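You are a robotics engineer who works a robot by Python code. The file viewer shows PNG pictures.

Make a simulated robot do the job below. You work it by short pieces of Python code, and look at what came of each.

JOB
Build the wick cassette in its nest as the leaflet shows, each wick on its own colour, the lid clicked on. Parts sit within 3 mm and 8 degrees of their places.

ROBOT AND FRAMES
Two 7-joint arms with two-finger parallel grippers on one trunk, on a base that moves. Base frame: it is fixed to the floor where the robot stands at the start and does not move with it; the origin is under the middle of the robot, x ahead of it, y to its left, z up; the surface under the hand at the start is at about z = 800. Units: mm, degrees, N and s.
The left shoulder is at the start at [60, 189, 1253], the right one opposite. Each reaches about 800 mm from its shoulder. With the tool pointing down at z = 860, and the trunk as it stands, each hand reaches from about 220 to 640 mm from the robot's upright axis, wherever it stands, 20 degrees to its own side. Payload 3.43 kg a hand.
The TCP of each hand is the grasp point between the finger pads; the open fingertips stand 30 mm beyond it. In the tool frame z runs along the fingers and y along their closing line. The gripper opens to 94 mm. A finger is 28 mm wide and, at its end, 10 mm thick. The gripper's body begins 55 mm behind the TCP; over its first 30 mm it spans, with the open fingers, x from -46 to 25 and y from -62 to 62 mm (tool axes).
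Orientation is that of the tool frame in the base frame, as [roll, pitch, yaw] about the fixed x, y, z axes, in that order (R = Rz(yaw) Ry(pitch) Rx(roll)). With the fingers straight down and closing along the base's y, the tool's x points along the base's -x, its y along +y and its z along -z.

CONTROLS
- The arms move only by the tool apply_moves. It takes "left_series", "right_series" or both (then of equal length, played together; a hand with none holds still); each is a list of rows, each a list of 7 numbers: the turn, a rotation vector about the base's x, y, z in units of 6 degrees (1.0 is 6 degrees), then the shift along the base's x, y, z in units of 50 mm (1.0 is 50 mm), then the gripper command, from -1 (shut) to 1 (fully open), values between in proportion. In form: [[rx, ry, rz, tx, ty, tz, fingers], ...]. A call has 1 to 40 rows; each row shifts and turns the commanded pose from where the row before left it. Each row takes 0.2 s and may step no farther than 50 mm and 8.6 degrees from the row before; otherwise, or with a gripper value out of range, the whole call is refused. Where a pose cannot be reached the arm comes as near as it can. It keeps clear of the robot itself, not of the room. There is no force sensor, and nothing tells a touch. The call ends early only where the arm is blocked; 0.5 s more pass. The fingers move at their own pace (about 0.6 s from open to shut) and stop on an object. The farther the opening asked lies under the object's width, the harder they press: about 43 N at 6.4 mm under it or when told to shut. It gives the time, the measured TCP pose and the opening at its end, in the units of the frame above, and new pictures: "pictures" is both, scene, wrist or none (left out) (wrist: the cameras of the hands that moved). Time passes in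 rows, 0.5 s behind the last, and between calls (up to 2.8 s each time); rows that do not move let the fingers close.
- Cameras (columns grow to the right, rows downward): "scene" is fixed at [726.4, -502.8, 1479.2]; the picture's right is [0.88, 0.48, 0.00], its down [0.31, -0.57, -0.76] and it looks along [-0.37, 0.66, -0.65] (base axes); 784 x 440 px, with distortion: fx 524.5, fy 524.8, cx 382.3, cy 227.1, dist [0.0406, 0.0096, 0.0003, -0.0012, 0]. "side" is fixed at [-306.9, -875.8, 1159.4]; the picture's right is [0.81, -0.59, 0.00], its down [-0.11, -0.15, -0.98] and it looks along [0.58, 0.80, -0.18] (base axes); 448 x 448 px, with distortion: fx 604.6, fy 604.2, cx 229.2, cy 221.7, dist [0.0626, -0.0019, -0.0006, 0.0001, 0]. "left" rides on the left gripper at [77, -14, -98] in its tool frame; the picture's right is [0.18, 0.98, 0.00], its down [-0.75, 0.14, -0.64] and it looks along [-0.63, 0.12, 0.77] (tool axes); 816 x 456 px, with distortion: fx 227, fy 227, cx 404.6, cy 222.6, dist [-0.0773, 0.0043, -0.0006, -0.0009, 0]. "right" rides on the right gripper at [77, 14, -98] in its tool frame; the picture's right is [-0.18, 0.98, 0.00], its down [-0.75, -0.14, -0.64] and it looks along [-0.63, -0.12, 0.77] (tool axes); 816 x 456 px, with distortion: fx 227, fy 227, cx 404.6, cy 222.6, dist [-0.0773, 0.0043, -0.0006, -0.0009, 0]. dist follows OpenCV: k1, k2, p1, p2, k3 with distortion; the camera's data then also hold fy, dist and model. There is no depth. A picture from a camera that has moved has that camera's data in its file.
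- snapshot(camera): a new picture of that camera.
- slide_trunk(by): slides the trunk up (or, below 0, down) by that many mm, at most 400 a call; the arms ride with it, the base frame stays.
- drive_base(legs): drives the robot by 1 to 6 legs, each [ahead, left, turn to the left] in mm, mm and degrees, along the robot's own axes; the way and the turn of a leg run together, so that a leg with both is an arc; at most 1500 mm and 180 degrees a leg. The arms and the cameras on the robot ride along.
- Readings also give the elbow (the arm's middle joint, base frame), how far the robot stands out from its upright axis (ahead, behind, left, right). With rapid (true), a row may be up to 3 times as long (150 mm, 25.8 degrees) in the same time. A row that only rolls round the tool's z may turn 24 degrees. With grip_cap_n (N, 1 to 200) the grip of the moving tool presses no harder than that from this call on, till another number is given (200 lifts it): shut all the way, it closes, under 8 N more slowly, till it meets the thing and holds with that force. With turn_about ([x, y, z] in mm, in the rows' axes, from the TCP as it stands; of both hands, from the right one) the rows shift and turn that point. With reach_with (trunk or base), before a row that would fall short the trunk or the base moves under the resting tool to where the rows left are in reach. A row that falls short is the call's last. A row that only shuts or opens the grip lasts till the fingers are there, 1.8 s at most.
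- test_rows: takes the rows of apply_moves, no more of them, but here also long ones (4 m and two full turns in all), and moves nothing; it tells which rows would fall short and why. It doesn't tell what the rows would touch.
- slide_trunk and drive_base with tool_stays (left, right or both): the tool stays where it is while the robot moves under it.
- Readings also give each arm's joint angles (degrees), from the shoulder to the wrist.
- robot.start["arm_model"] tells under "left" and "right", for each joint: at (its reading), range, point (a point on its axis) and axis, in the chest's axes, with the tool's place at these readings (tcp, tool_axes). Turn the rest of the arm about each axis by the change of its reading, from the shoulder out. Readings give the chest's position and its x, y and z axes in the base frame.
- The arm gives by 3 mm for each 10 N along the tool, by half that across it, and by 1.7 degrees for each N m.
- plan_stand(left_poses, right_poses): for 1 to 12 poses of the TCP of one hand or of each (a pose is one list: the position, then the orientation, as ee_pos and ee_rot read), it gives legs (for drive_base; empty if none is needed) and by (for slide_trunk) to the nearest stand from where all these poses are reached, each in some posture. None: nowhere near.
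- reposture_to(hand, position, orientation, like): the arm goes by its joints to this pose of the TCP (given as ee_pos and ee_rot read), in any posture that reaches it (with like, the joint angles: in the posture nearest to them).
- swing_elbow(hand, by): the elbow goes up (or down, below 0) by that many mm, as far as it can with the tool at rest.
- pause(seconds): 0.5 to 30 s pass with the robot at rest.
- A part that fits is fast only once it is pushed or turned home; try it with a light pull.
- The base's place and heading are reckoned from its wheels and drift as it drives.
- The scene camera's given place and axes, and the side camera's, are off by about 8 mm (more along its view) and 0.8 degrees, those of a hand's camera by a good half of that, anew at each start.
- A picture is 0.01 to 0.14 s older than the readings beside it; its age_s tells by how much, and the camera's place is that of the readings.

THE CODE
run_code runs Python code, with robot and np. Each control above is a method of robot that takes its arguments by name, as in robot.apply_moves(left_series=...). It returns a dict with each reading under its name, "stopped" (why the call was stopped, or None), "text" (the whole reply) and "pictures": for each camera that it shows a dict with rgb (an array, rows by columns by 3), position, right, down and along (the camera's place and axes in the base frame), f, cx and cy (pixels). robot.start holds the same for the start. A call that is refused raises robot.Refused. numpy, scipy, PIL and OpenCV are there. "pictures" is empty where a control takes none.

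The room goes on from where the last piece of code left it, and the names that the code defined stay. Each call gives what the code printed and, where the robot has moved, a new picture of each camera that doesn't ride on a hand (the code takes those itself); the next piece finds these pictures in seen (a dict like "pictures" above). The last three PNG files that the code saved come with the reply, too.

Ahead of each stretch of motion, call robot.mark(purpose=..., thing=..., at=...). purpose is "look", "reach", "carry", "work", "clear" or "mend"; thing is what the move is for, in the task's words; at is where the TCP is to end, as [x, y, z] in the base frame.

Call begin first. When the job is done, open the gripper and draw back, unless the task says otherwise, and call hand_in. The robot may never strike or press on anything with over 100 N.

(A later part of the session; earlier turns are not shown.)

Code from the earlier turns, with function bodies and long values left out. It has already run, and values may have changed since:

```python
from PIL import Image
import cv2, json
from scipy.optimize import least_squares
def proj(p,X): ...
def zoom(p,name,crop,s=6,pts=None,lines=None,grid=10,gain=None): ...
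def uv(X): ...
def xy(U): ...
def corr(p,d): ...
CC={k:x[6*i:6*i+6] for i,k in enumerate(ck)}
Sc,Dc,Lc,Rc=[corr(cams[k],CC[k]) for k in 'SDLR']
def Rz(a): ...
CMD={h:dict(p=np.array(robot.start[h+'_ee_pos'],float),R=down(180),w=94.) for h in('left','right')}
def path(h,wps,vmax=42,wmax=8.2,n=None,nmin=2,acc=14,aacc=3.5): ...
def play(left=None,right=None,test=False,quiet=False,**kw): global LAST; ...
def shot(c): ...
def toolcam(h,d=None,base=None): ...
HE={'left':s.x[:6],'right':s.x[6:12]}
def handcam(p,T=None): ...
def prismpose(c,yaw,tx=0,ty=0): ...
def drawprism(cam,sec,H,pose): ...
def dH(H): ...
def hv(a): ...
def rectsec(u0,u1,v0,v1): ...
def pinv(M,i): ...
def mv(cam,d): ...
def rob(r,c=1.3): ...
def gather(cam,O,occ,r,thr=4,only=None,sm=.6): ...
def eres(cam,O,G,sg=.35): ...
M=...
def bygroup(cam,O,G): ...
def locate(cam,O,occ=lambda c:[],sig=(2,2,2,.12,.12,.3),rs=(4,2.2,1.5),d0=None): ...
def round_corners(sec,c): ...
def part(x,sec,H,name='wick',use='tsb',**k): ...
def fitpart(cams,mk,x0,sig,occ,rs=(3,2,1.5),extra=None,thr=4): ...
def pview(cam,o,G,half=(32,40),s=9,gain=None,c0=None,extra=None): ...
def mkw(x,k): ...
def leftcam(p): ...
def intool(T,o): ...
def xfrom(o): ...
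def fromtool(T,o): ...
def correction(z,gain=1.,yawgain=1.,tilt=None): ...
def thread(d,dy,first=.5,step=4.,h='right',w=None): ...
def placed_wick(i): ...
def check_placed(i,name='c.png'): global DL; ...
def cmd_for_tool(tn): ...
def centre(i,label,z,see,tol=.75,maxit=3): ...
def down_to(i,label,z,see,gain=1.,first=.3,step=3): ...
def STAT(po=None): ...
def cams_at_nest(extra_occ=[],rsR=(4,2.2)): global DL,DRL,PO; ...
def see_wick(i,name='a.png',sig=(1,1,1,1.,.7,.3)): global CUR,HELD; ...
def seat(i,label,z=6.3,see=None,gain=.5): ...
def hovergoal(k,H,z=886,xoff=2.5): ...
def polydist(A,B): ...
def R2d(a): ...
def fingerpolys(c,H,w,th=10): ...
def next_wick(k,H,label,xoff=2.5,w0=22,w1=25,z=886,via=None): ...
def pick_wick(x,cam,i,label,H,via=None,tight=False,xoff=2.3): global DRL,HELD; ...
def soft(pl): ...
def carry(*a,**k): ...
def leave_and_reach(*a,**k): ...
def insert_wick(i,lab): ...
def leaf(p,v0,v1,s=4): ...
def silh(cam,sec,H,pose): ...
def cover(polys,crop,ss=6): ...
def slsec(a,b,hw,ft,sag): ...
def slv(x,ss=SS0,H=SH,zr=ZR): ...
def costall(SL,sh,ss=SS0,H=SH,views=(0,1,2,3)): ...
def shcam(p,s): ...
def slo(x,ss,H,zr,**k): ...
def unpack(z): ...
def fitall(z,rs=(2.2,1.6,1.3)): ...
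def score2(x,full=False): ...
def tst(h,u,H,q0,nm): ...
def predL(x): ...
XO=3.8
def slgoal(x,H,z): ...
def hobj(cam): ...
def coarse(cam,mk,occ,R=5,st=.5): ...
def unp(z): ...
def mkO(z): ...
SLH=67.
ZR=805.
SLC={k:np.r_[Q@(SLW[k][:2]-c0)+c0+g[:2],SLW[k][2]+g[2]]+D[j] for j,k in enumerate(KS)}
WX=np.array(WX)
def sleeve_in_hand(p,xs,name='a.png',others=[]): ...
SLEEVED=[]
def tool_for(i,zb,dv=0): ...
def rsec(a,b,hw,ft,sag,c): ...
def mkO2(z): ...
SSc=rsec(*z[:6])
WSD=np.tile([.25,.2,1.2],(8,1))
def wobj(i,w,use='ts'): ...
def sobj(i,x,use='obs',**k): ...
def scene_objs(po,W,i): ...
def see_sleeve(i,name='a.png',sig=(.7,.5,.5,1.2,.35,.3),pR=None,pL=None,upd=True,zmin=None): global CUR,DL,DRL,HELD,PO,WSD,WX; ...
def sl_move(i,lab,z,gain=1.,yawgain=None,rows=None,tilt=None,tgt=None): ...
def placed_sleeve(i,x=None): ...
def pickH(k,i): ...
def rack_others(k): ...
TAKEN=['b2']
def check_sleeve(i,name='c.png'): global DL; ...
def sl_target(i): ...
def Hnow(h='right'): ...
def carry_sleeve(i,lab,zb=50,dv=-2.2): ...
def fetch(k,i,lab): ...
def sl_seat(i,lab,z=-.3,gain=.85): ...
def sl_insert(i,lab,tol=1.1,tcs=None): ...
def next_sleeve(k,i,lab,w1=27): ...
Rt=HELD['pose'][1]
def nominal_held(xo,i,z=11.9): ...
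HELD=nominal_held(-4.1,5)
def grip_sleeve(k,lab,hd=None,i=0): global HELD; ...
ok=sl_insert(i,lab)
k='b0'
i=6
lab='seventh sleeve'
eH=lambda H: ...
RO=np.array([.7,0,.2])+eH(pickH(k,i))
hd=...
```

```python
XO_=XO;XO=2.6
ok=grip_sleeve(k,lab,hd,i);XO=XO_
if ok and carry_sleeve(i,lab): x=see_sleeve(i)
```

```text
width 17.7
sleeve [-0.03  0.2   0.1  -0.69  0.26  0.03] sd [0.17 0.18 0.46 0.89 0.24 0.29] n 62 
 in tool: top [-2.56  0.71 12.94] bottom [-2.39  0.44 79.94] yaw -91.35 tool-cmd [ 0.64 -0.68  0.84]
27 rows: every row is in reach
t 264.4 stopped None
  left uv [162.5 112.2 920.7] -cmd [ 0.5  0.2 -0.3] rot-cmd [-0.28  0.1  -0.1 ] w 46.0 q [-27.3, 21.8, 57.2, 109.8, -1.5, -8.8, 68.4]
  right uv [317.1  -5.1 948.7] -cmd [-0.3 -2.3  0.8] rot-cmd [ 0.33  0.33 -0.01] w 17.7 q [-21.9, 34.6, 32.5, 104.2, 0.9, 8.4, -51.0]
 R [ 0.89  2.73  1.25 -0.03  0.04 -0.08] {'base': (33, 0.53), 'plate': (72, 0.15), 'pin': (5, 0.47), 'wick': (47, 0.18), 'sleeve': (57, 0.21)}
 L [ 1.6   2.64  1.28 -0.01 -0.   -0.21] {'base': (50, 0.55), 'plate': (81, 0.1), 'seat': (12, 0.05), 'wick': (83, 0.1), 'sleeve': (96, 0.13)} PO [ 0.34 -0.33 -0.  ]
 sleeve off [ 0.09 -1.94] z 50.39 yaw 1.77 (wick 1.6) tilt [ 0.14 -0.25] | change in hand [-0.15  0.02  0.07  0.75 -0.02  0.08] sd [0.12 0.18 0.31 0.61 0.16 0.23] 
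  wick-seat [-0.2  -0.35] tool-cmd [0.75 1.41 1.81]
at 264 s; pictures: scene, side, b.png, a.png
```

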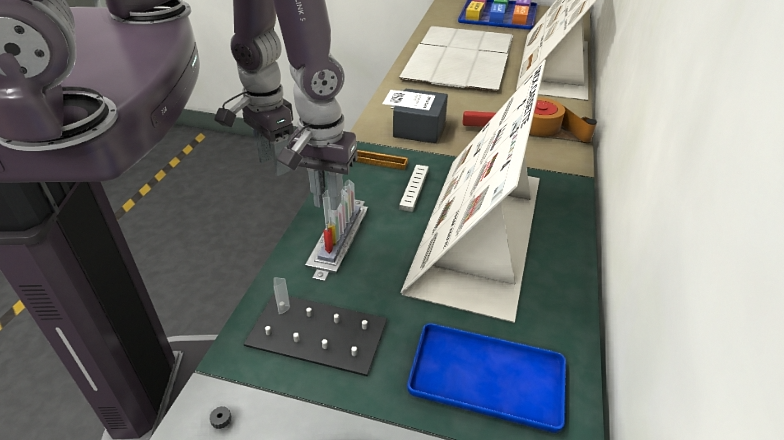

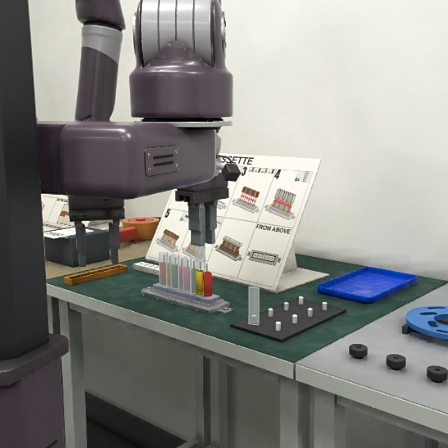

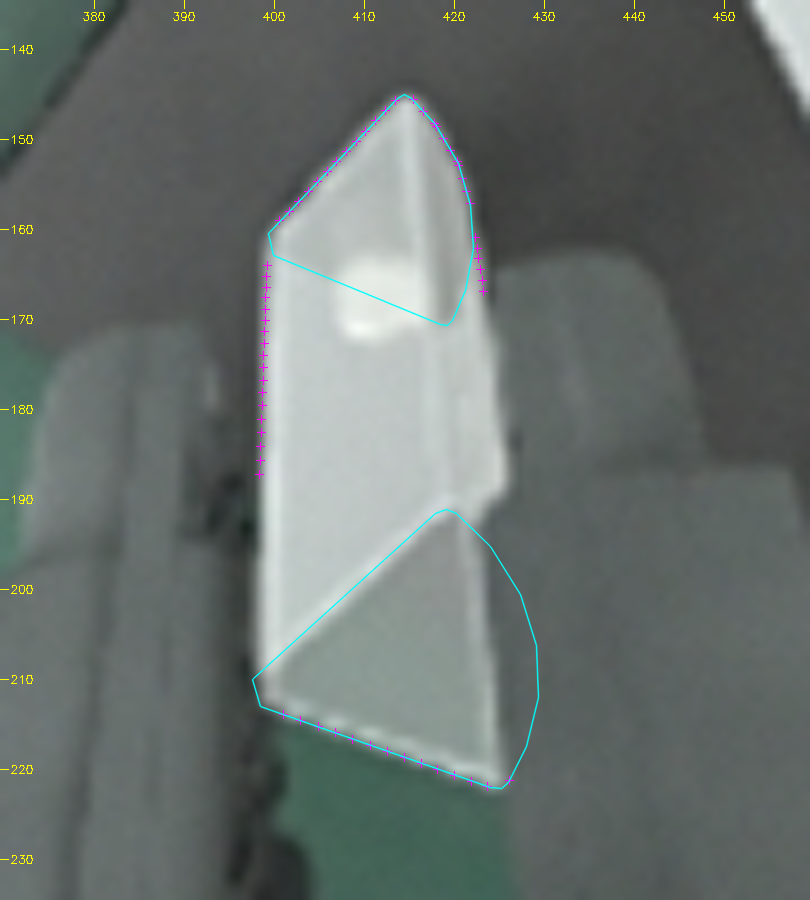

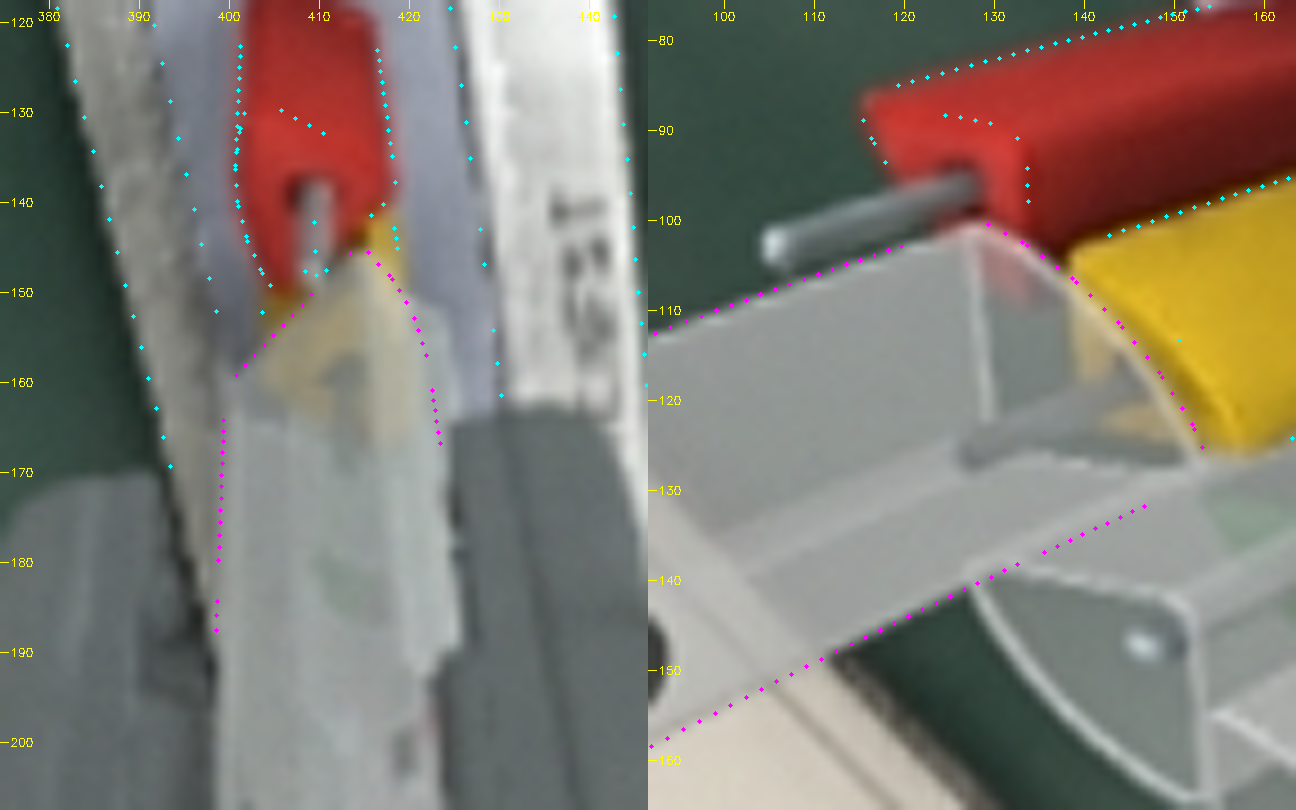

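```python
ok=sl_insert(i,lab);print(ok)
```

```text
move [-0.07  1.94 -2.59] yaw -0.0
 R [ 0.61  1.98  1.36 -0.03  0.04 -0.11] {'base': (31, 0.63), 'plate': (73, 0.13), 'pin': (5, 0.18), 'wick': (46, 0.15), 'sleeve': (60, 0.18)}
 L [ 1.62  2.6   1.19 -0.01 -0.01 -0.21] {'base': (52, 0.55), 'plate': (81, 0.09), 'seat': (12, 0.07), 'pin': (3, 0.05), 'wick': (81, 0.09), 'sleeve': (81, 0.09)} PO [ 0.34 -0.35 -0.02]
 sleeve off [-0.19 -0.11] z 47.30 yaw 1.42 (wick 1.8) tilt [ 0.27 -0.11] | change in hand [-0.14 -0.    0.05 -0.31  0.09  0.15] sd [0.12 0.18 0.3  0.64 0.17 0.22] 
  wick-seat [-0.22 -0.36] tool-cmd [0.66 1.24 1.25]
move [ 0.14  0.03 -5.3 ] yaw -0.0
 R [ 0.86  2.06  0.95 -0.02  0.03 -0.14] {'base': (32, 0.54), 'plate': (71, 0.15), 'pin': (3, 0.34), 'wick': (44, 0.08), 'sleeve': (57, 0.13)}
 L [ 1.64  2.57  1.18 -0.   -0.   -0.21] {'base': (52, 0.56), 'plate': (81, 0.08), 'seat': (12, 0.09), 'pin': (3, 0.07), 'wick': (72, 0.09), 'sleeve': (78, 0.1)} PO [ 0.34 -0.39 -0.03]
 sleeve off [-0.4  -0.05] z 42.39 yaw 1.70 (wick 1.9) tilt [ 0.17 -0.27] | change in hand [ 0.01 -0.01  0.    0.29 -0.07 -0.17] sd [0.12 0.2  0.38 0.69 0.19 0.26] 
  wick-seat [-0.22 -0.37] tool-cmd [0.3  1.31 1.64]
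seat [  0.14   0.13 -42.69] -1.44 [0. 0.]
 R [ 0.81  2.06  0.61  0.01 -0.   -0.17] {'base': (24, 0.46), 'plate': (59, 0.1), 'seat': (5, 0.09), 'pin': (4, 0.06), 'wick': (54, 0.22), 'sleeve': (19, 0.18)}
 L [ 1.75  2.55  1.15 -0.04  0.03 -0.19] {'base': (51, 0.57), 'plate': (81, 0.07), 'seat': (3, 0.14), 'wick': (25, 0.14), 'sleeve': (43, 0.07)} PO [ 0.38 -0.44 -0.02]
 sleeve off [-0.46  0.3 ] z -0.11 yaw 0.04 (wick 1.9) tilt [0.14 0.18] | change in hand [-0.07  0.05  0.03 -0.64  0.08  0.37] sd [0.22 0.22 0.38 1.01 0.28 0.3 ] 
  wick-seat [-0.22 -0.37] tool-cmd [0.24 1.61 1.79]
True
at 268 s; pictures: scene, side, a.png
```

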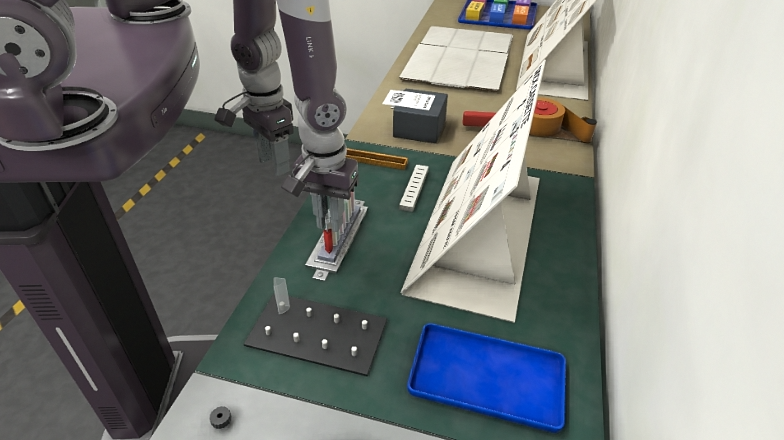

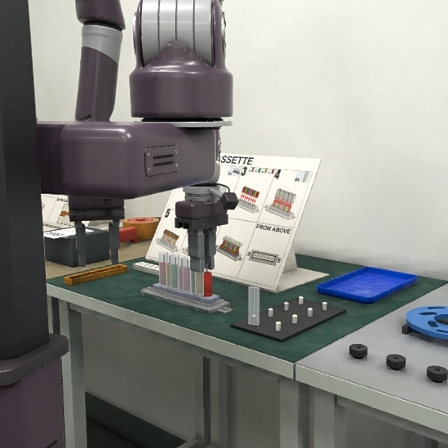

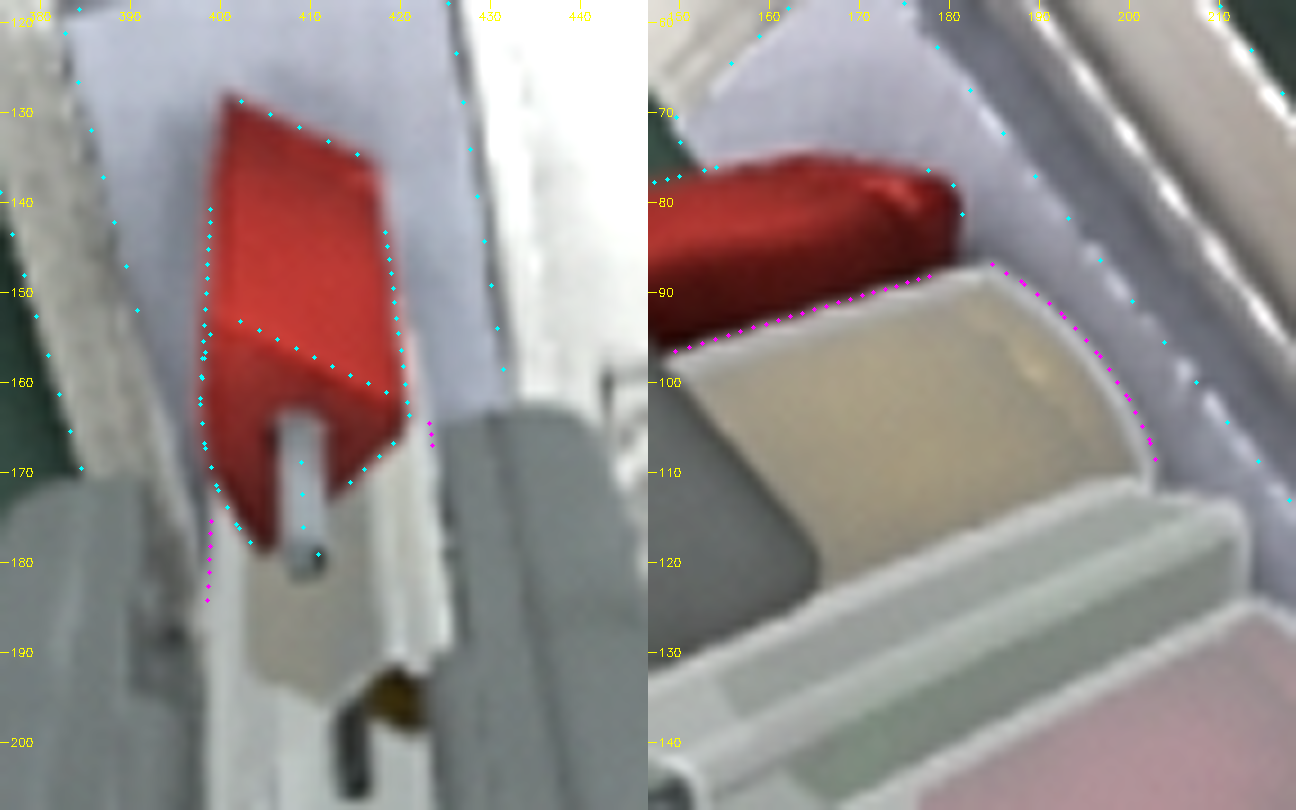

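```python
TC=np.array([.55-.3-.6,1.4,1.6]);SLEEVED.append(placed_sleeve(6));k='a0';i=7;lab='eighth sleeve'
RO=np.array([.7,0,.2])+eH(pickH(k,i));print(pickH(k,i),RO)
if next_sleeve(k,i,lab,w1=28):
    pa=shot('right');cam=handcam(pa);d=coarse(cam,lambda d:[dict(n='s',sec=SSc,H=SLH,pose=prismpose(xy([*(SLC[k][:2]+d),ZR+SLH]),SLC[k][2]+12.8),use='obs',step=1.2)],hobj(cam),R=6);print(d)
    hd=sleeve_in_hand(pa,SLC[k]+np.r_[d,0],name='b.png',others=rack_others(k));xs=check_sleeve(i-1);p=hd['pose'][0]
    if abs(p[1])<3 and -7<p[0]<-1 and abs(xs[2])<1.5:
        XO=3.3
        if grip_sleeve(k,lab,hd,i) and carry_sleeve(i,lab): x=see_sleeve(i)
```

```text
240.7208812400242 [-0.63  0.11  0.2 ]
15 rows: every row is in reach
t 271.8 stopped None
  left uv [162.6 111.8 920.8] -cmd [ 0.6 -0.2 -0.2] rot-cmd [-0.28  0.1  -0.1 ] w 46.0 q [-27.3, 21.9, 57.2, 109.8, -1.6, -8.7, 68.5]
  right uv [ 283.  -158.3  883.8] -cmd [ 0.5 -1.4 -0.4] rot-cmd [0.15 0.16 0.18] w 27.4 q [3.8, 11.2, 84.9, 83.0, 11.5, 0.9, -58.9]
[-1.5 -1. ]
sleeve [ 0.08  0.06  0.04 -1.37  0.29 -0.09] sd [0.12 0.18 0.36 0.74 0.19 0.16] n 103 
 in tool: top [-3.08 -0.18 11.86] bottom [-3.32 -0.33 78.86] yaw 91.51 tool-cmd [ 0.03 -1.11 -0.3 ]
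sleeve 6 stands at [-0.03 -0.11 -0.06 -0.15 -0.16  0.02] sd [0.38 0.16 0.4  1.08 0.17 0.37]
width 17.4
sleeve [-0.05  0.86  0.1   0.44  0.23  0.51] sd [0.15 0.2  0.45 0.94 0.24 0.24] n 62 
 in tool: top [-3.86 -1.04 13.3 ] bottom [-3.63 -0.76 80.3 ] yaw 91.07 tool-cmd [-0.18 -0.86  1.2 ]
15 rows: every row is in reach
t 277.1 stopped None
  left uv [162.5 112.1 920.8] -cmd [ 0.5  0.1 -0.2] rot-cmd [-0.28  0.1  -0.1 ] w 46.0 q [-27.3, 21.9, 57.2, 109.8, -1.6, -8.7, 68.5]
  right uv [314.9 -23.9 949.9] -cmd [-0.3 -3.1  1.7] rot-cmd [-0.08  0.34 -0.08] w 17.4 q [-19.6, 18.2, 59.1, 88.3, 0.1, 14.3, -51.8]
 R [ 0.41  2.87  0.02 -0.01  0.01 -0.14] {'base': (25, 0.5), 'plate': (61, 0.09), 'seat': (1, 0.11), 'wick': (10, 0.15), 'sleeve': (56, 0.16)}
 L [ 1.59  2.5   1.28 -0.03  0.01 -0.24] {'base': (52, 0.53), 'plate': (81, 0.1), 'seat': (3, 0.04), 'wick': (20, 0.07), 'sleeve': (87, 0.12)} PO [ 0.34 -0.42 -0.04]
 sleeve off [ 0.11 -2.49] z 49.76 yaw -1.70 (wick -2.4) tilt [-0.13  0.33] | change in hand [-0.18  0.16  0.04  0.53  0.    0.06] sd [0.12 0.18 0.31 0.59 0.16 0.17] 
  wick-seat [ 0.49 -0.26] tool-cmd [0.99 0.84 1.32]
at 277 s; pictures: scene, side, c.png, b.png, a.png
```

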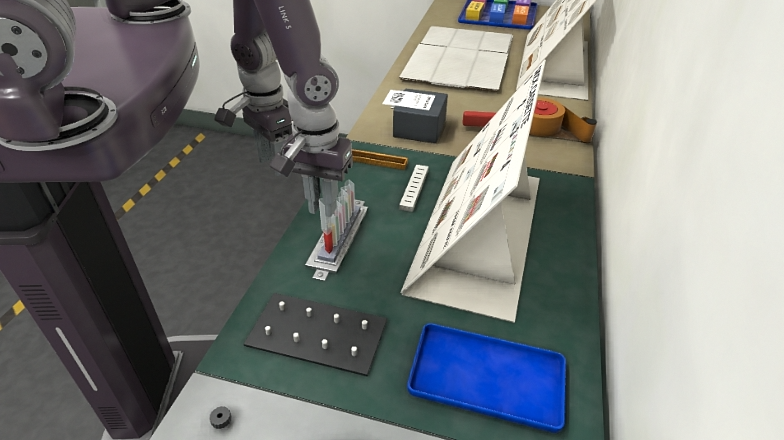

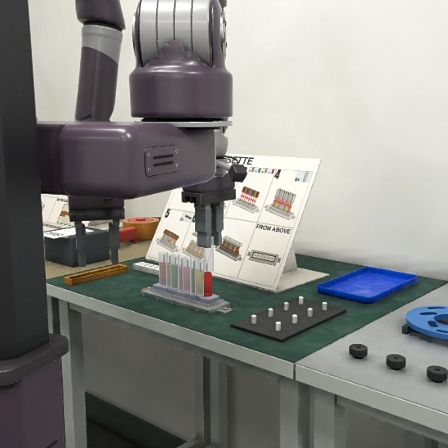

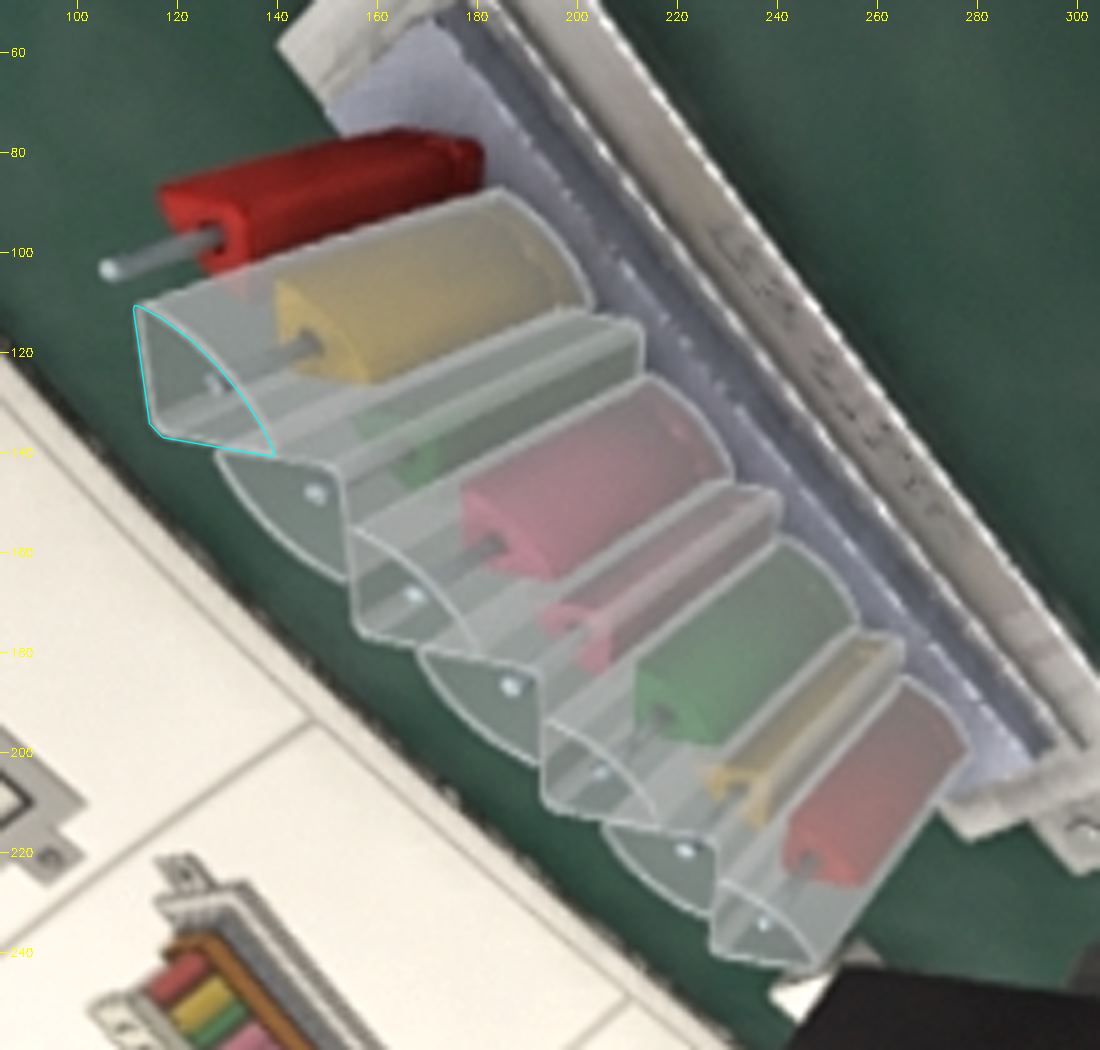

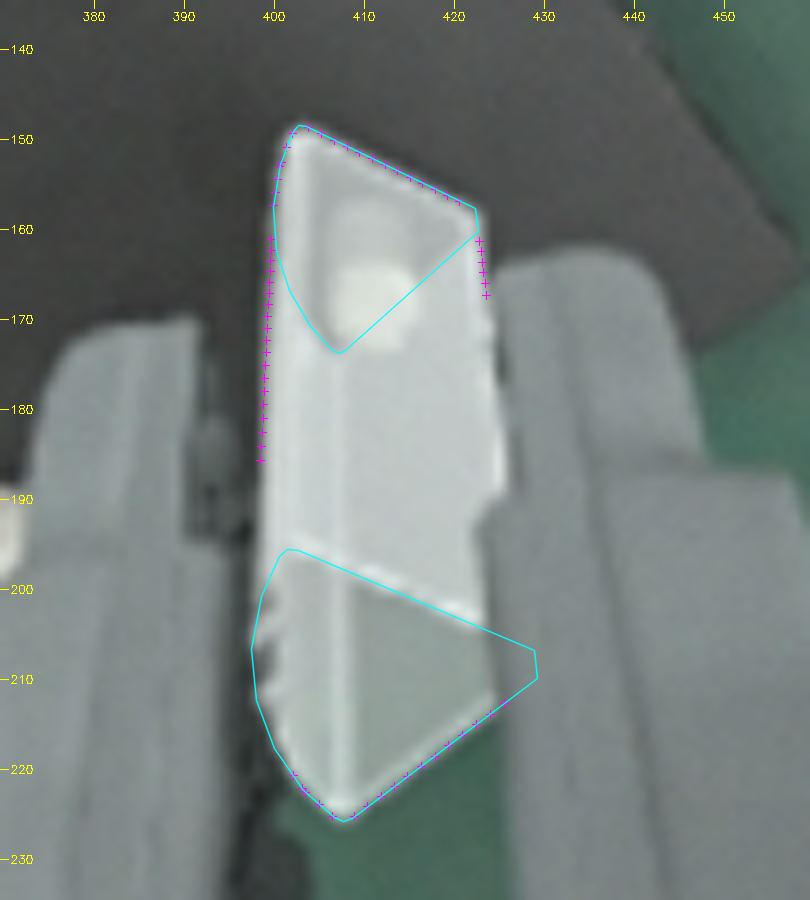

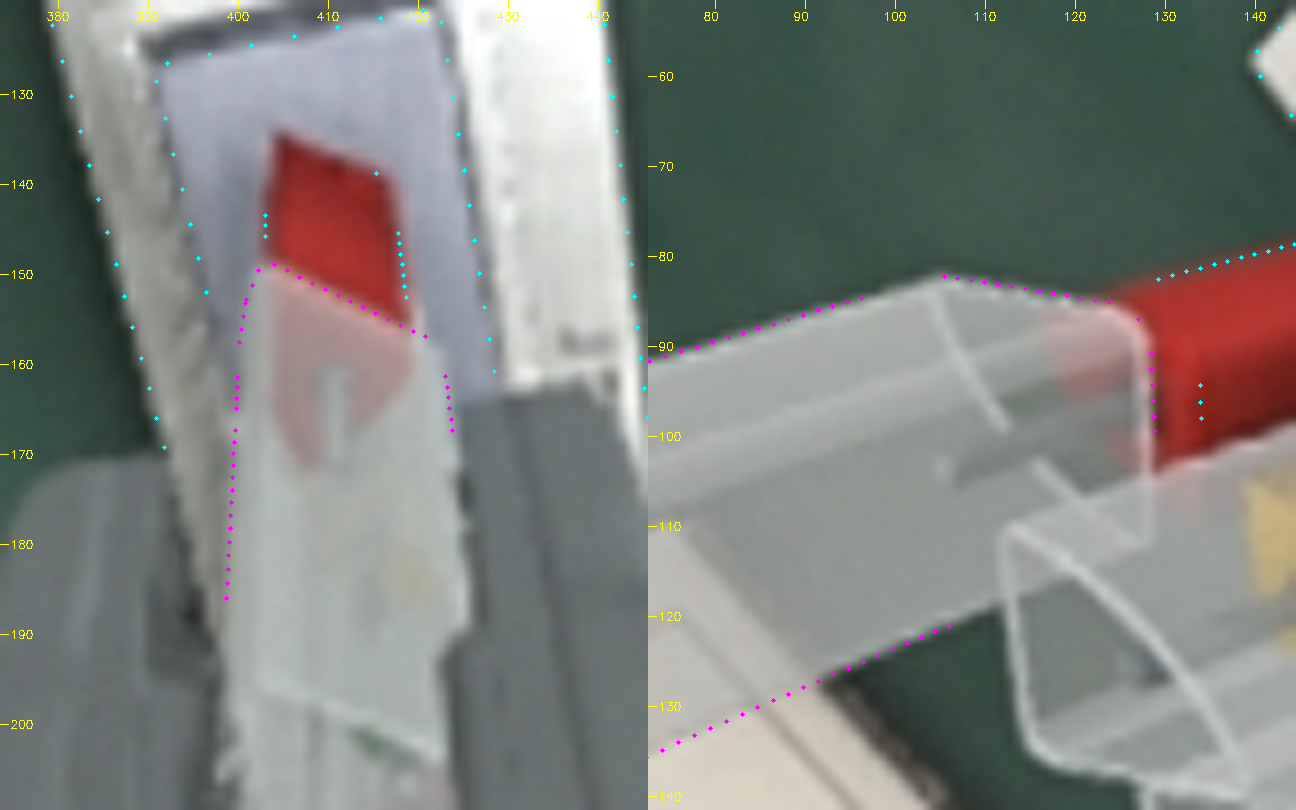

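```python
ok=sl_insert(i,lab);print(ok)
```

```text
move [-0.09  2.49 -1.96] yaw -0.0
 R [ 1.13  1.63  0.65 -0.02  0.03 -0.11] {'base': (25, 0.47), 'plate': (61, 0.1), 'seat': (1, 0.13), 'wick': (14, 0.26), 'sleeve': (57, 0.12)}
 L [ 1.55  2.5   1.28 -0.02  0.01 -0.23] {'base': (50, 0.53), 'plate': (81, 0.09), 'seat': (3, 0.03), 'wick': (19, 0.07), 'sleeve': (82, 0.1)} PO [ 0.35 -0.42 -0.04]
 sleeve off [-0.02  0.05] z 47.84 yaw -1.68 (wick -2.5) tilt [-0.03  0.46] | change in hand [-0.03  0.03 -0.14 -0.03  0.13  0.12] sd [0.12 0.18 0.31 0.6  0.16 0.17] 
  wick-seat [ 0.49 -0.25] tool-cmd [1.   0.92 1.5 ]
move [ 0.03 -0.01 -5.84] yaw -0.0
 R [ 0.18  3.21  1.31 -0.04  0.03 -0.12] {'base': (25, 0.48), 'plate': (62, 0.13), 'seat': (2, 0.07), 'wick': (8, 0.09), 'sleeve': (51, 0.15)}
 L [ 1.6   2.48  1.28 -0.02  0.02 -0.23] {'base': (50, 0.52), 'plate': (80, 0.1), 'seat': (3, 0.05), 'wick': (14, 0.05), 'sleeve': (73, 0.12)} PO [ 0.39 -0.42 -0.03]
 sleeve off [-0.17 -0.13] z 41.67 yaw -1.60 (wick -2.5) tilt [-0.06  0.37] | change in hand [ 0.01 -0.03  0.24  0.17  0.01 -0.08] sd [0.12 0.21 0.43 0.66 0.18 0.2 ] 
  wick-seat [ 0.48 -0.27] tool-cmd [0.79 0.84 0.93]
seat [  0.15   0.15 -41.97] 1.36 [0. 0.]
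 R [ 0.29  2.39  0.37  0.   -0.   -0.12] {'base': (16, 0.45), 'plate': (46, 0.12), 'sleeve': (49, 0.12)}
 L [ 1.55  2.4   1.27 -0.01  0.04 -0.21] {'base': (49, 0.47), 'plate': (80, 0.08), 'sleeve': (20, 0.1)} PO [ 0.41 -0.41 -0.04]
 sleeve off [0.18 0.16] z 0.04 yaw -0.15 (wick -2.5) tilt [-0.03  0.49] | change in hand [ 0.01  0.02 -0.06 -0.14 -0.    0.13] sd [0.12 0.2  0.47 0.8  0.28 0.22] 
  wick-seat [ 0.48 -0.27] tool-cmd [1.07 0.88 1.33]
True
at 281 s; pictures: scene, side, a.png
```

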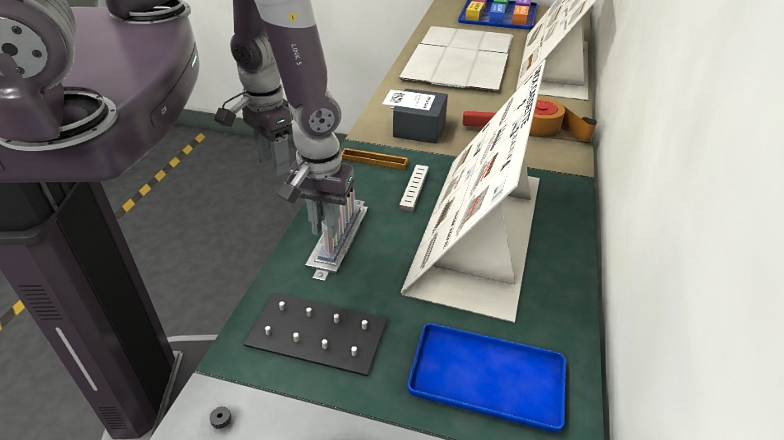

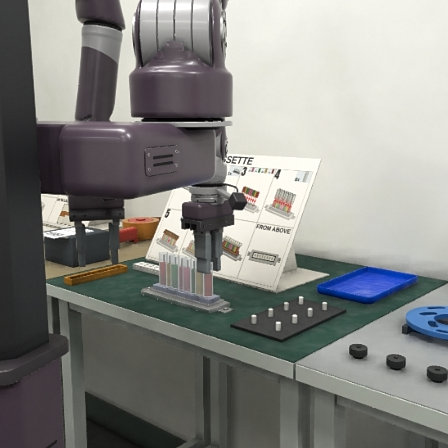

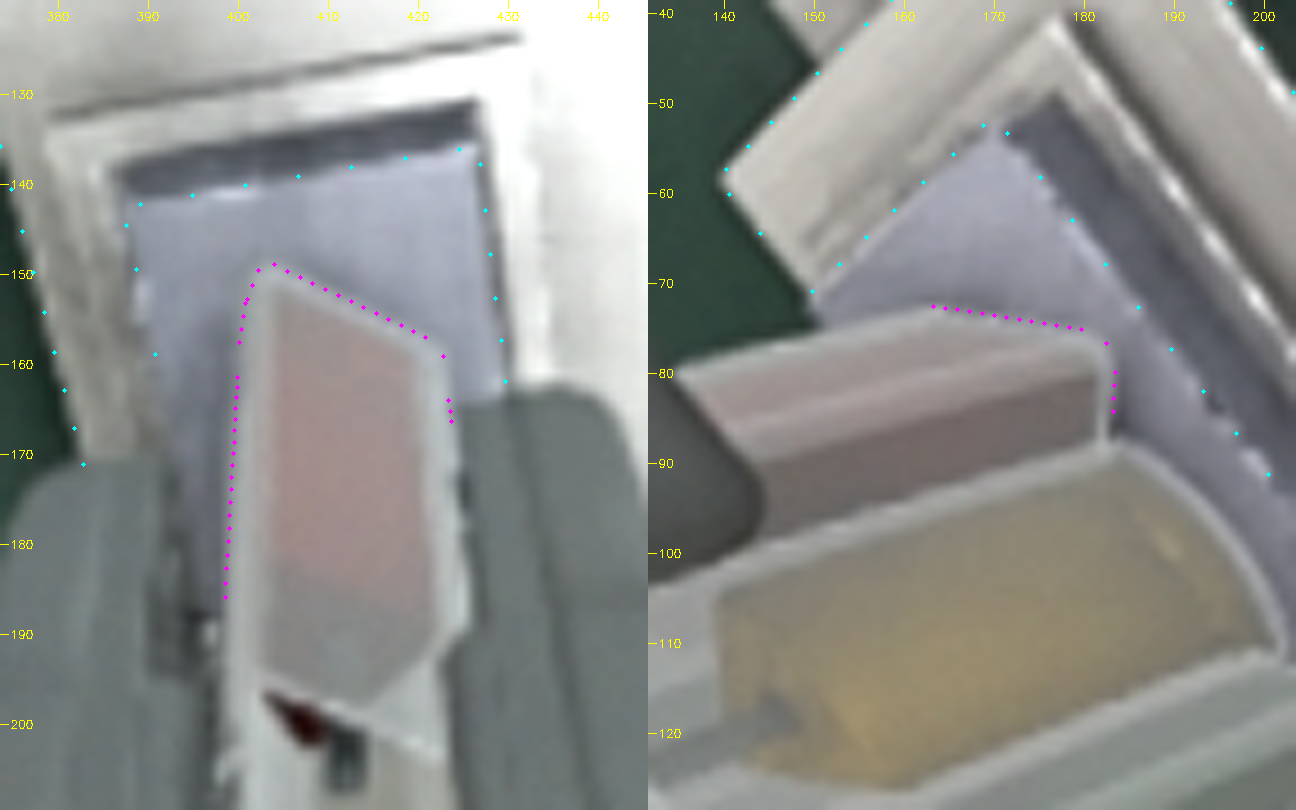

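```python
S2=corr(shot('scene'),CC['S']);D2=corr(shot('side'),CC['D'])
def boxo(x,L,W,H,z0,n='box',use='tb',**k): return dict(n=n,sec=rectsec(-L/2,L/2,-W/2,W/2),H=H,pose=prismpose(xy([x[0],x[1],z0+H]),x[2]+12.8),use=use,step=3,**k)
VB=[S2,Lc,D2]
def mkB(z): return [boxo(z[:3],z[3],z[4],z[5],799.5,'band','ob'),boxo(z[6:9],z[9],z[10],z[11],799.5,'lid','ob')]
z0=np.r_[301,320,0,152,30,13, 414,241,90,153,30,14];z=z0.astype(float);sg=np.r_[5,5,2,4,2,3,5,5,2,4,2,3]
for r in(4,2.5,1.6):
    GS=[gather(p,mkB(z),[],r,thr=6) for p in VB[:2]];S=least_squares(lambda z:np.concatenate([rob(eres(p,mkB(z),G),max(1.3,r)) for p,G in zip(VB,GS)]+[(z-z0)/sg]),z);z=S.x
print(z[:6],z[6:],S.cost);ZB=z.copy()
dr=lambda p:sum([drawprism(p,o['sec'],o['H'],o['pose'])[:2] for o in mkB(z)],[])
zoom(S2,'a.png',(335,140,440,218),11,lines=dr(S2));zoom(Lc,'b.png',(470,0,660,125),6,lines=dr(Lc));zoom(D2,'c.png',(55,245,175,300),11,lines=dr(D2));
```

```text
[301.21 327.51   0.6  155.59  39.21  -0.21] [416.07 241.39  90.33 145.82  25.58  18.23] 188.59608306216148
at 281 s; pictures: a.png, b.png, c.png
```

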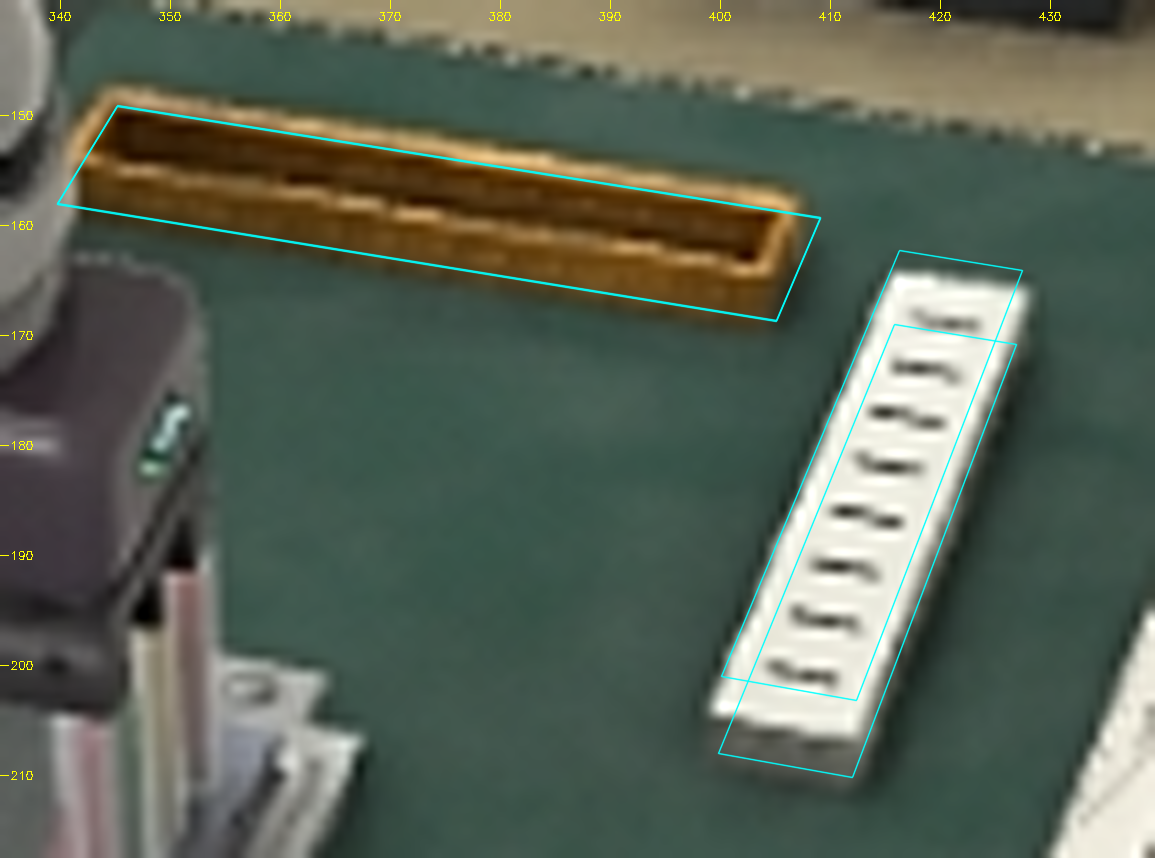

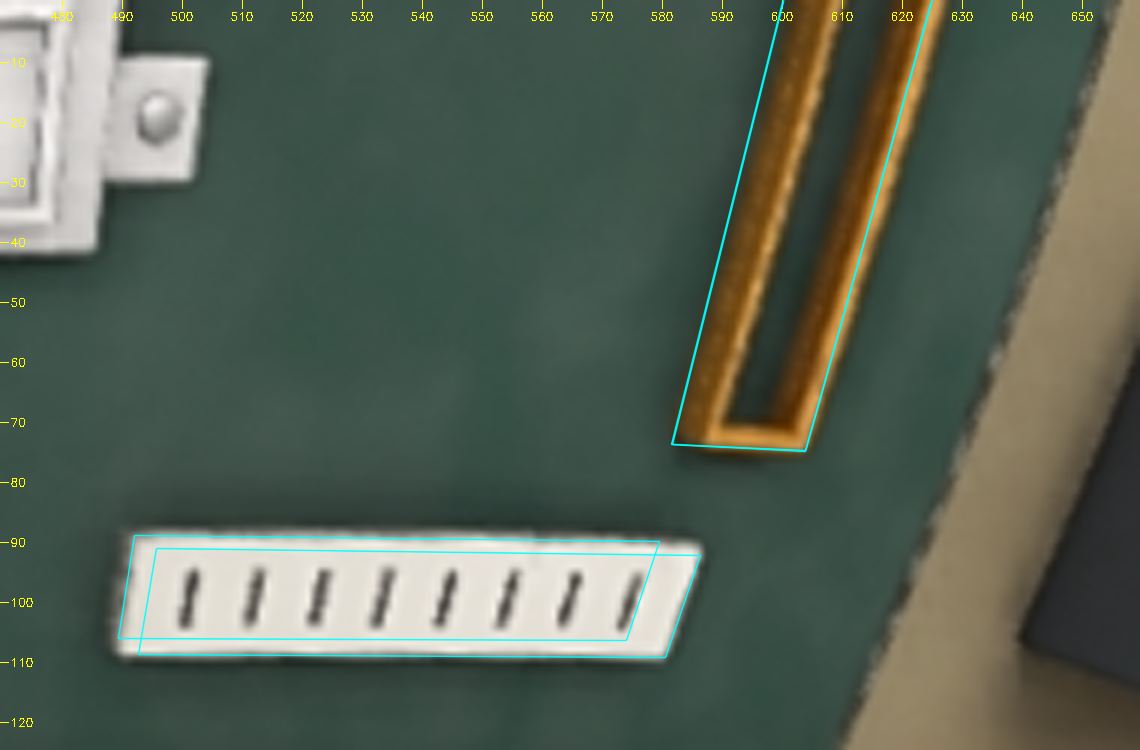

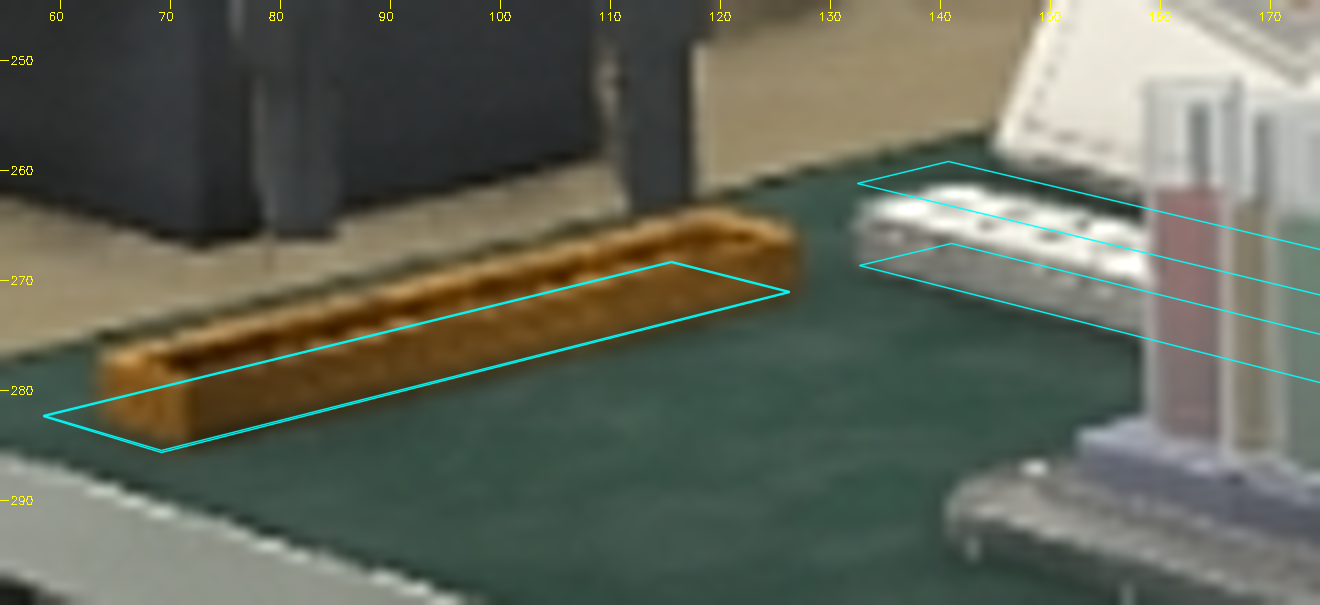

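```python
def corner(z,a,b,top): 
    return xy(np.r_[z[:2]+R2d(z[2])@[a*z[3]/2,b*z[4]/2] if False else z[:2]+Rz(z[2])[:2,:2]@[a*z[3]/2,b*z[4]/2],799.5+top*z[5]])
OB=[(S2,-1,1,1,344.3,147.3),(S2,1,1,1,407.7,157.2),(S2,1,-1,1,404.5,164.7),(S2,-1,-1,1,340.2,154.3),(S2,1,-1,0,404.2,169),(D2,-1,-1,1,71.5,278.3),(D2,-1,1,1,63.2,276.8),(D2,1,-1,1,127.2,265.7),(D2,1,1,1,118.5,263.6),(D2,-1,-1,0,71.5,285.6),(D2,1,-1,0,127.2,271.7),(Lc,1,-1,1,586.8,74.3),(Lc,1,1,1,604,74.8),(Lc,1,-1,0,581.3,72.5)]
OL=[(S2,1,1,1,415.5,164.2),(S2,1,-1,1,428.3,165.7),(S2,-1,-1,1,413.3,206.6),(S2,-1,1,1,399,204.4),(S2,-1,-1,0,412.5,211.3),(Lc,-1,1,1,491.8,89),(Lc,1,1,1,586.8,90.2),(Lc,1,-1,1,581,109.3),(Lc,-1,-1,1,489.5,108.8),(D2,1,1,1,132.3,264),(D2,1,-1,1,141,261.3),(D2,1,1,0,132.3,269)]
out=[]
for ob,z0 in((OB,[301,320,0,152,30,13]),(OL,[414,241,90,153,30,14])):
    S=least_squares(lambda z:np.concatenate([proj(p,corner(z,a,b,t))[0]-[c,r] for p,a,b,t,c,r in ob]),z0);print(S.x,np.abs(S.fun).max().round(2));out.append(S.x)
BAND,LID=out
pR=shot('right');pL=shot('left');Image.fromarray(cv2.resize(pL['rgb'],None,fx=1.6,fy=1.6,interpolation=cv2.INTER_CUBIC)).save('a.png')
```

```text
[302.42 319.75   1.45 151.08  29.51  14.03] 0.92
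[416.33 241.35  90.43 152.64  28.67  12.27] 1.26
at 281 s; pictures: a.png
```

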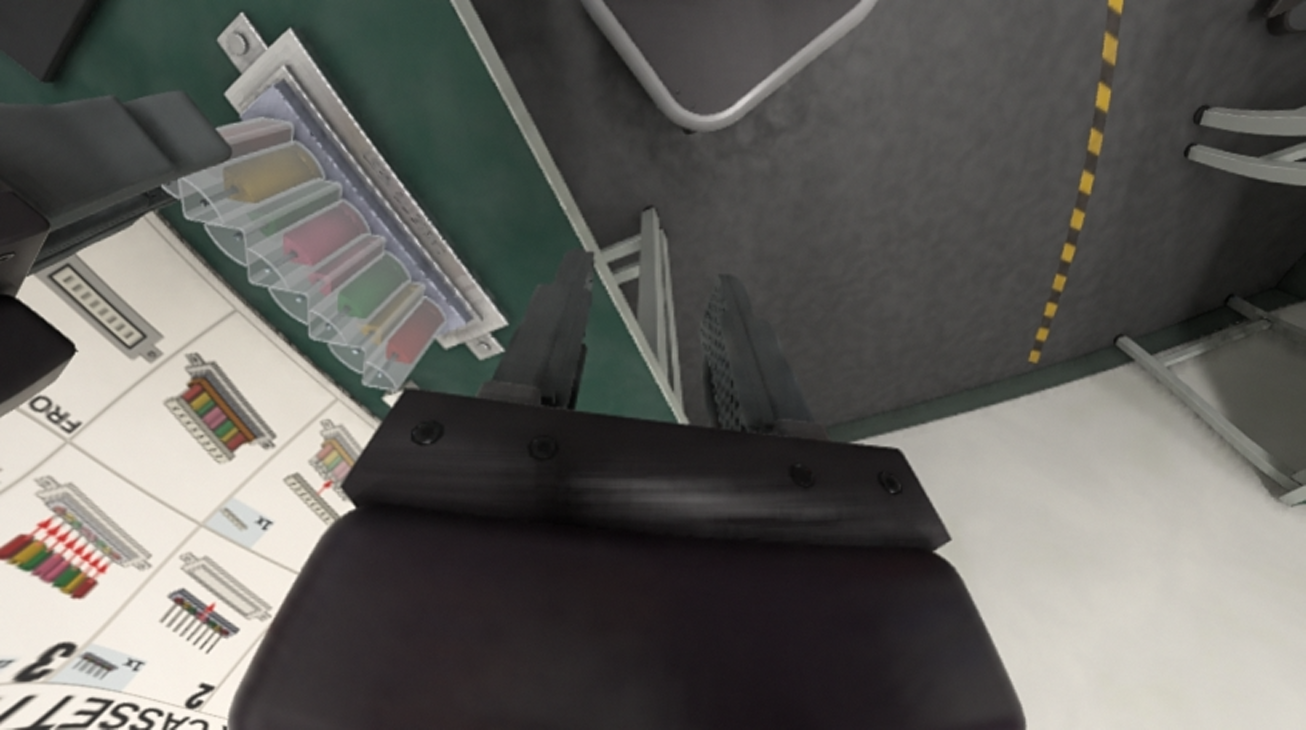

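```python
tcR=toolcam('right',HE['right'],pR)
def predR(u,H):
    p,R=xy(u),dH(H);L=[];P=lambda X:proj(tcR,(xy(np.array(X,float)+[317,46.3,819.5])-p)@R)
    for z_ in(0,67,83): L.append(P([[a,b,z_] for a,b in((-15,-76),(15,-76),(15,76),(-15,76),(-15,-76))]))
    L.append(P([[a,b,-12.7] for a,b in((-34,-95),(26,-95),(26,95),(-34,95),(-34,-95))]))
    for a in(-20,20): L.append(P([[a,-14,69],[a,14,69],[a,14,150],[a,-14,150],[a,-14,69]]))
    e=P([[0,-72,67]])[0];print(u,H,'px/mm u,v,z',[np.round(P([np.array([0,-72,67])+d])[0]-e,2).tolist() for d in np.eye(3)],'cam',uv(p+R@tcR['position']).round());return L
ims=[zoom(pR,None,(330,0,816,330),1.3,lines=predR(u,H),grid=50) for u,H in (([372,-110,917],200),([350,-105,915],205),([345,-120,900],195),([360,-100,905],185))]
Image.fromarray(np.vstack([np.hstack(ims[:2]),np.hstack(ims[2:])])).save('a.png')
```

```text
[372, -110, 917] 200 px/mm u,v,z [[-1.01, 1.75], [1.47, 0.4], [1.06, 0.6]] cam [ 298. -127. 1010.]
[350, -105, 915] 205 px/mm u,v,z [[-0.98, 1.39], [1.31, 0.4], [0.8, 0.79]] cam [ 278. -128. 1008.]
[345, -120, 900] 195 px/mm u,v,z [[-0.97, 1.61], [1.54, 0.18], [1.1, 0.9]] cam [ 270. -131.  993.]
[360, -100, 905] 185 px/mm u,v,z [[-0.59, 2.15], [1.99, -0.08], [1.12, 0.58]] cam [284. -97. 998.]
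at 281 s; pictures: a.png
```

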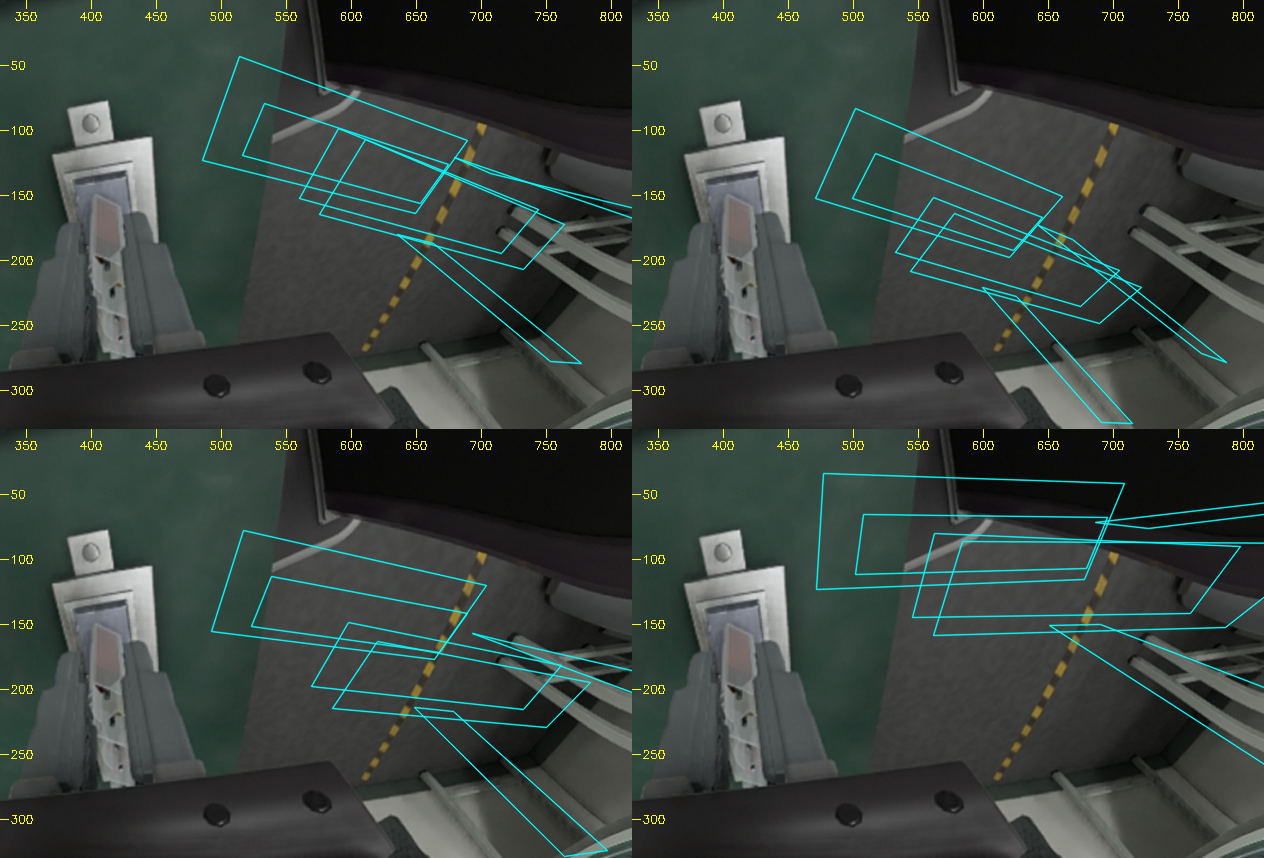

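```python
SLEEVED.append(placed_sleeve(7));L24=shot('left')
c=uv(CMD['right']['p']);H0=Hnow();a=[(CMD['right']['p'].copy(),CMD['right']['R'],27)];CMD['right']['w']=27
pr=soft(path('right',[(xy(c+[0,0,21]),None,27),(xy(c+[3,-16,32]),dH(H0-6),27),(xy([332,-80,922]),dH(225),27),(xy([345,-120,900]),dH(195),27)],vmax=40,acc=10))
gB=np.array([303.3,312.5,858])
pl=soft(path('left',[(xy([235,220,900]),dH(207),46),(xy(gB),dH(181.2),46)],n=len(pr)-2))
t=play(left=pl,right=pr,test=True)
if 'every row' in t and 'short' not in t:
    robot.mark(purpose='clear',thing='last sleeve on its wick',at=CMD['right']['p'].tolist());play(right=a,quiet=True)
    robot.mark(purpose='reach',thing='band',at=pl[-1][0].tolist());play(left=pl,right=pr)
    pR=shot('right');pL=shot('left');R25,L25=pR,pL
    zoom(pR,'a.png',(470,50,790,270),4.2,grid=20);zoom(pL,'b.png',(300,0,520,280),4,grid=20)
```

```text
16 rows: every row is in reach
t 286.0 stopped None
  left uv [304.2 312.5 858.6] -cmd [ 0.9 -0.   0.6] rot-cmd [-0.32  0.02  0.4 ] w 46.0 q [7.5, 75.4, -8.7, 104.9, 1.2, 8.4, -24.3]
  right uv [ 344.8 -120.8  900. ] -cmd [-0.2 -0.8  0. ] rot-cmd [0.31 0.05 0.1 ] w 26.6 q [-0.2, 26.5, 60.3, 87.5, 3.0, 5.5, -0.6]
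at 286 s; pictures: scene, side, a.png, b.png
```

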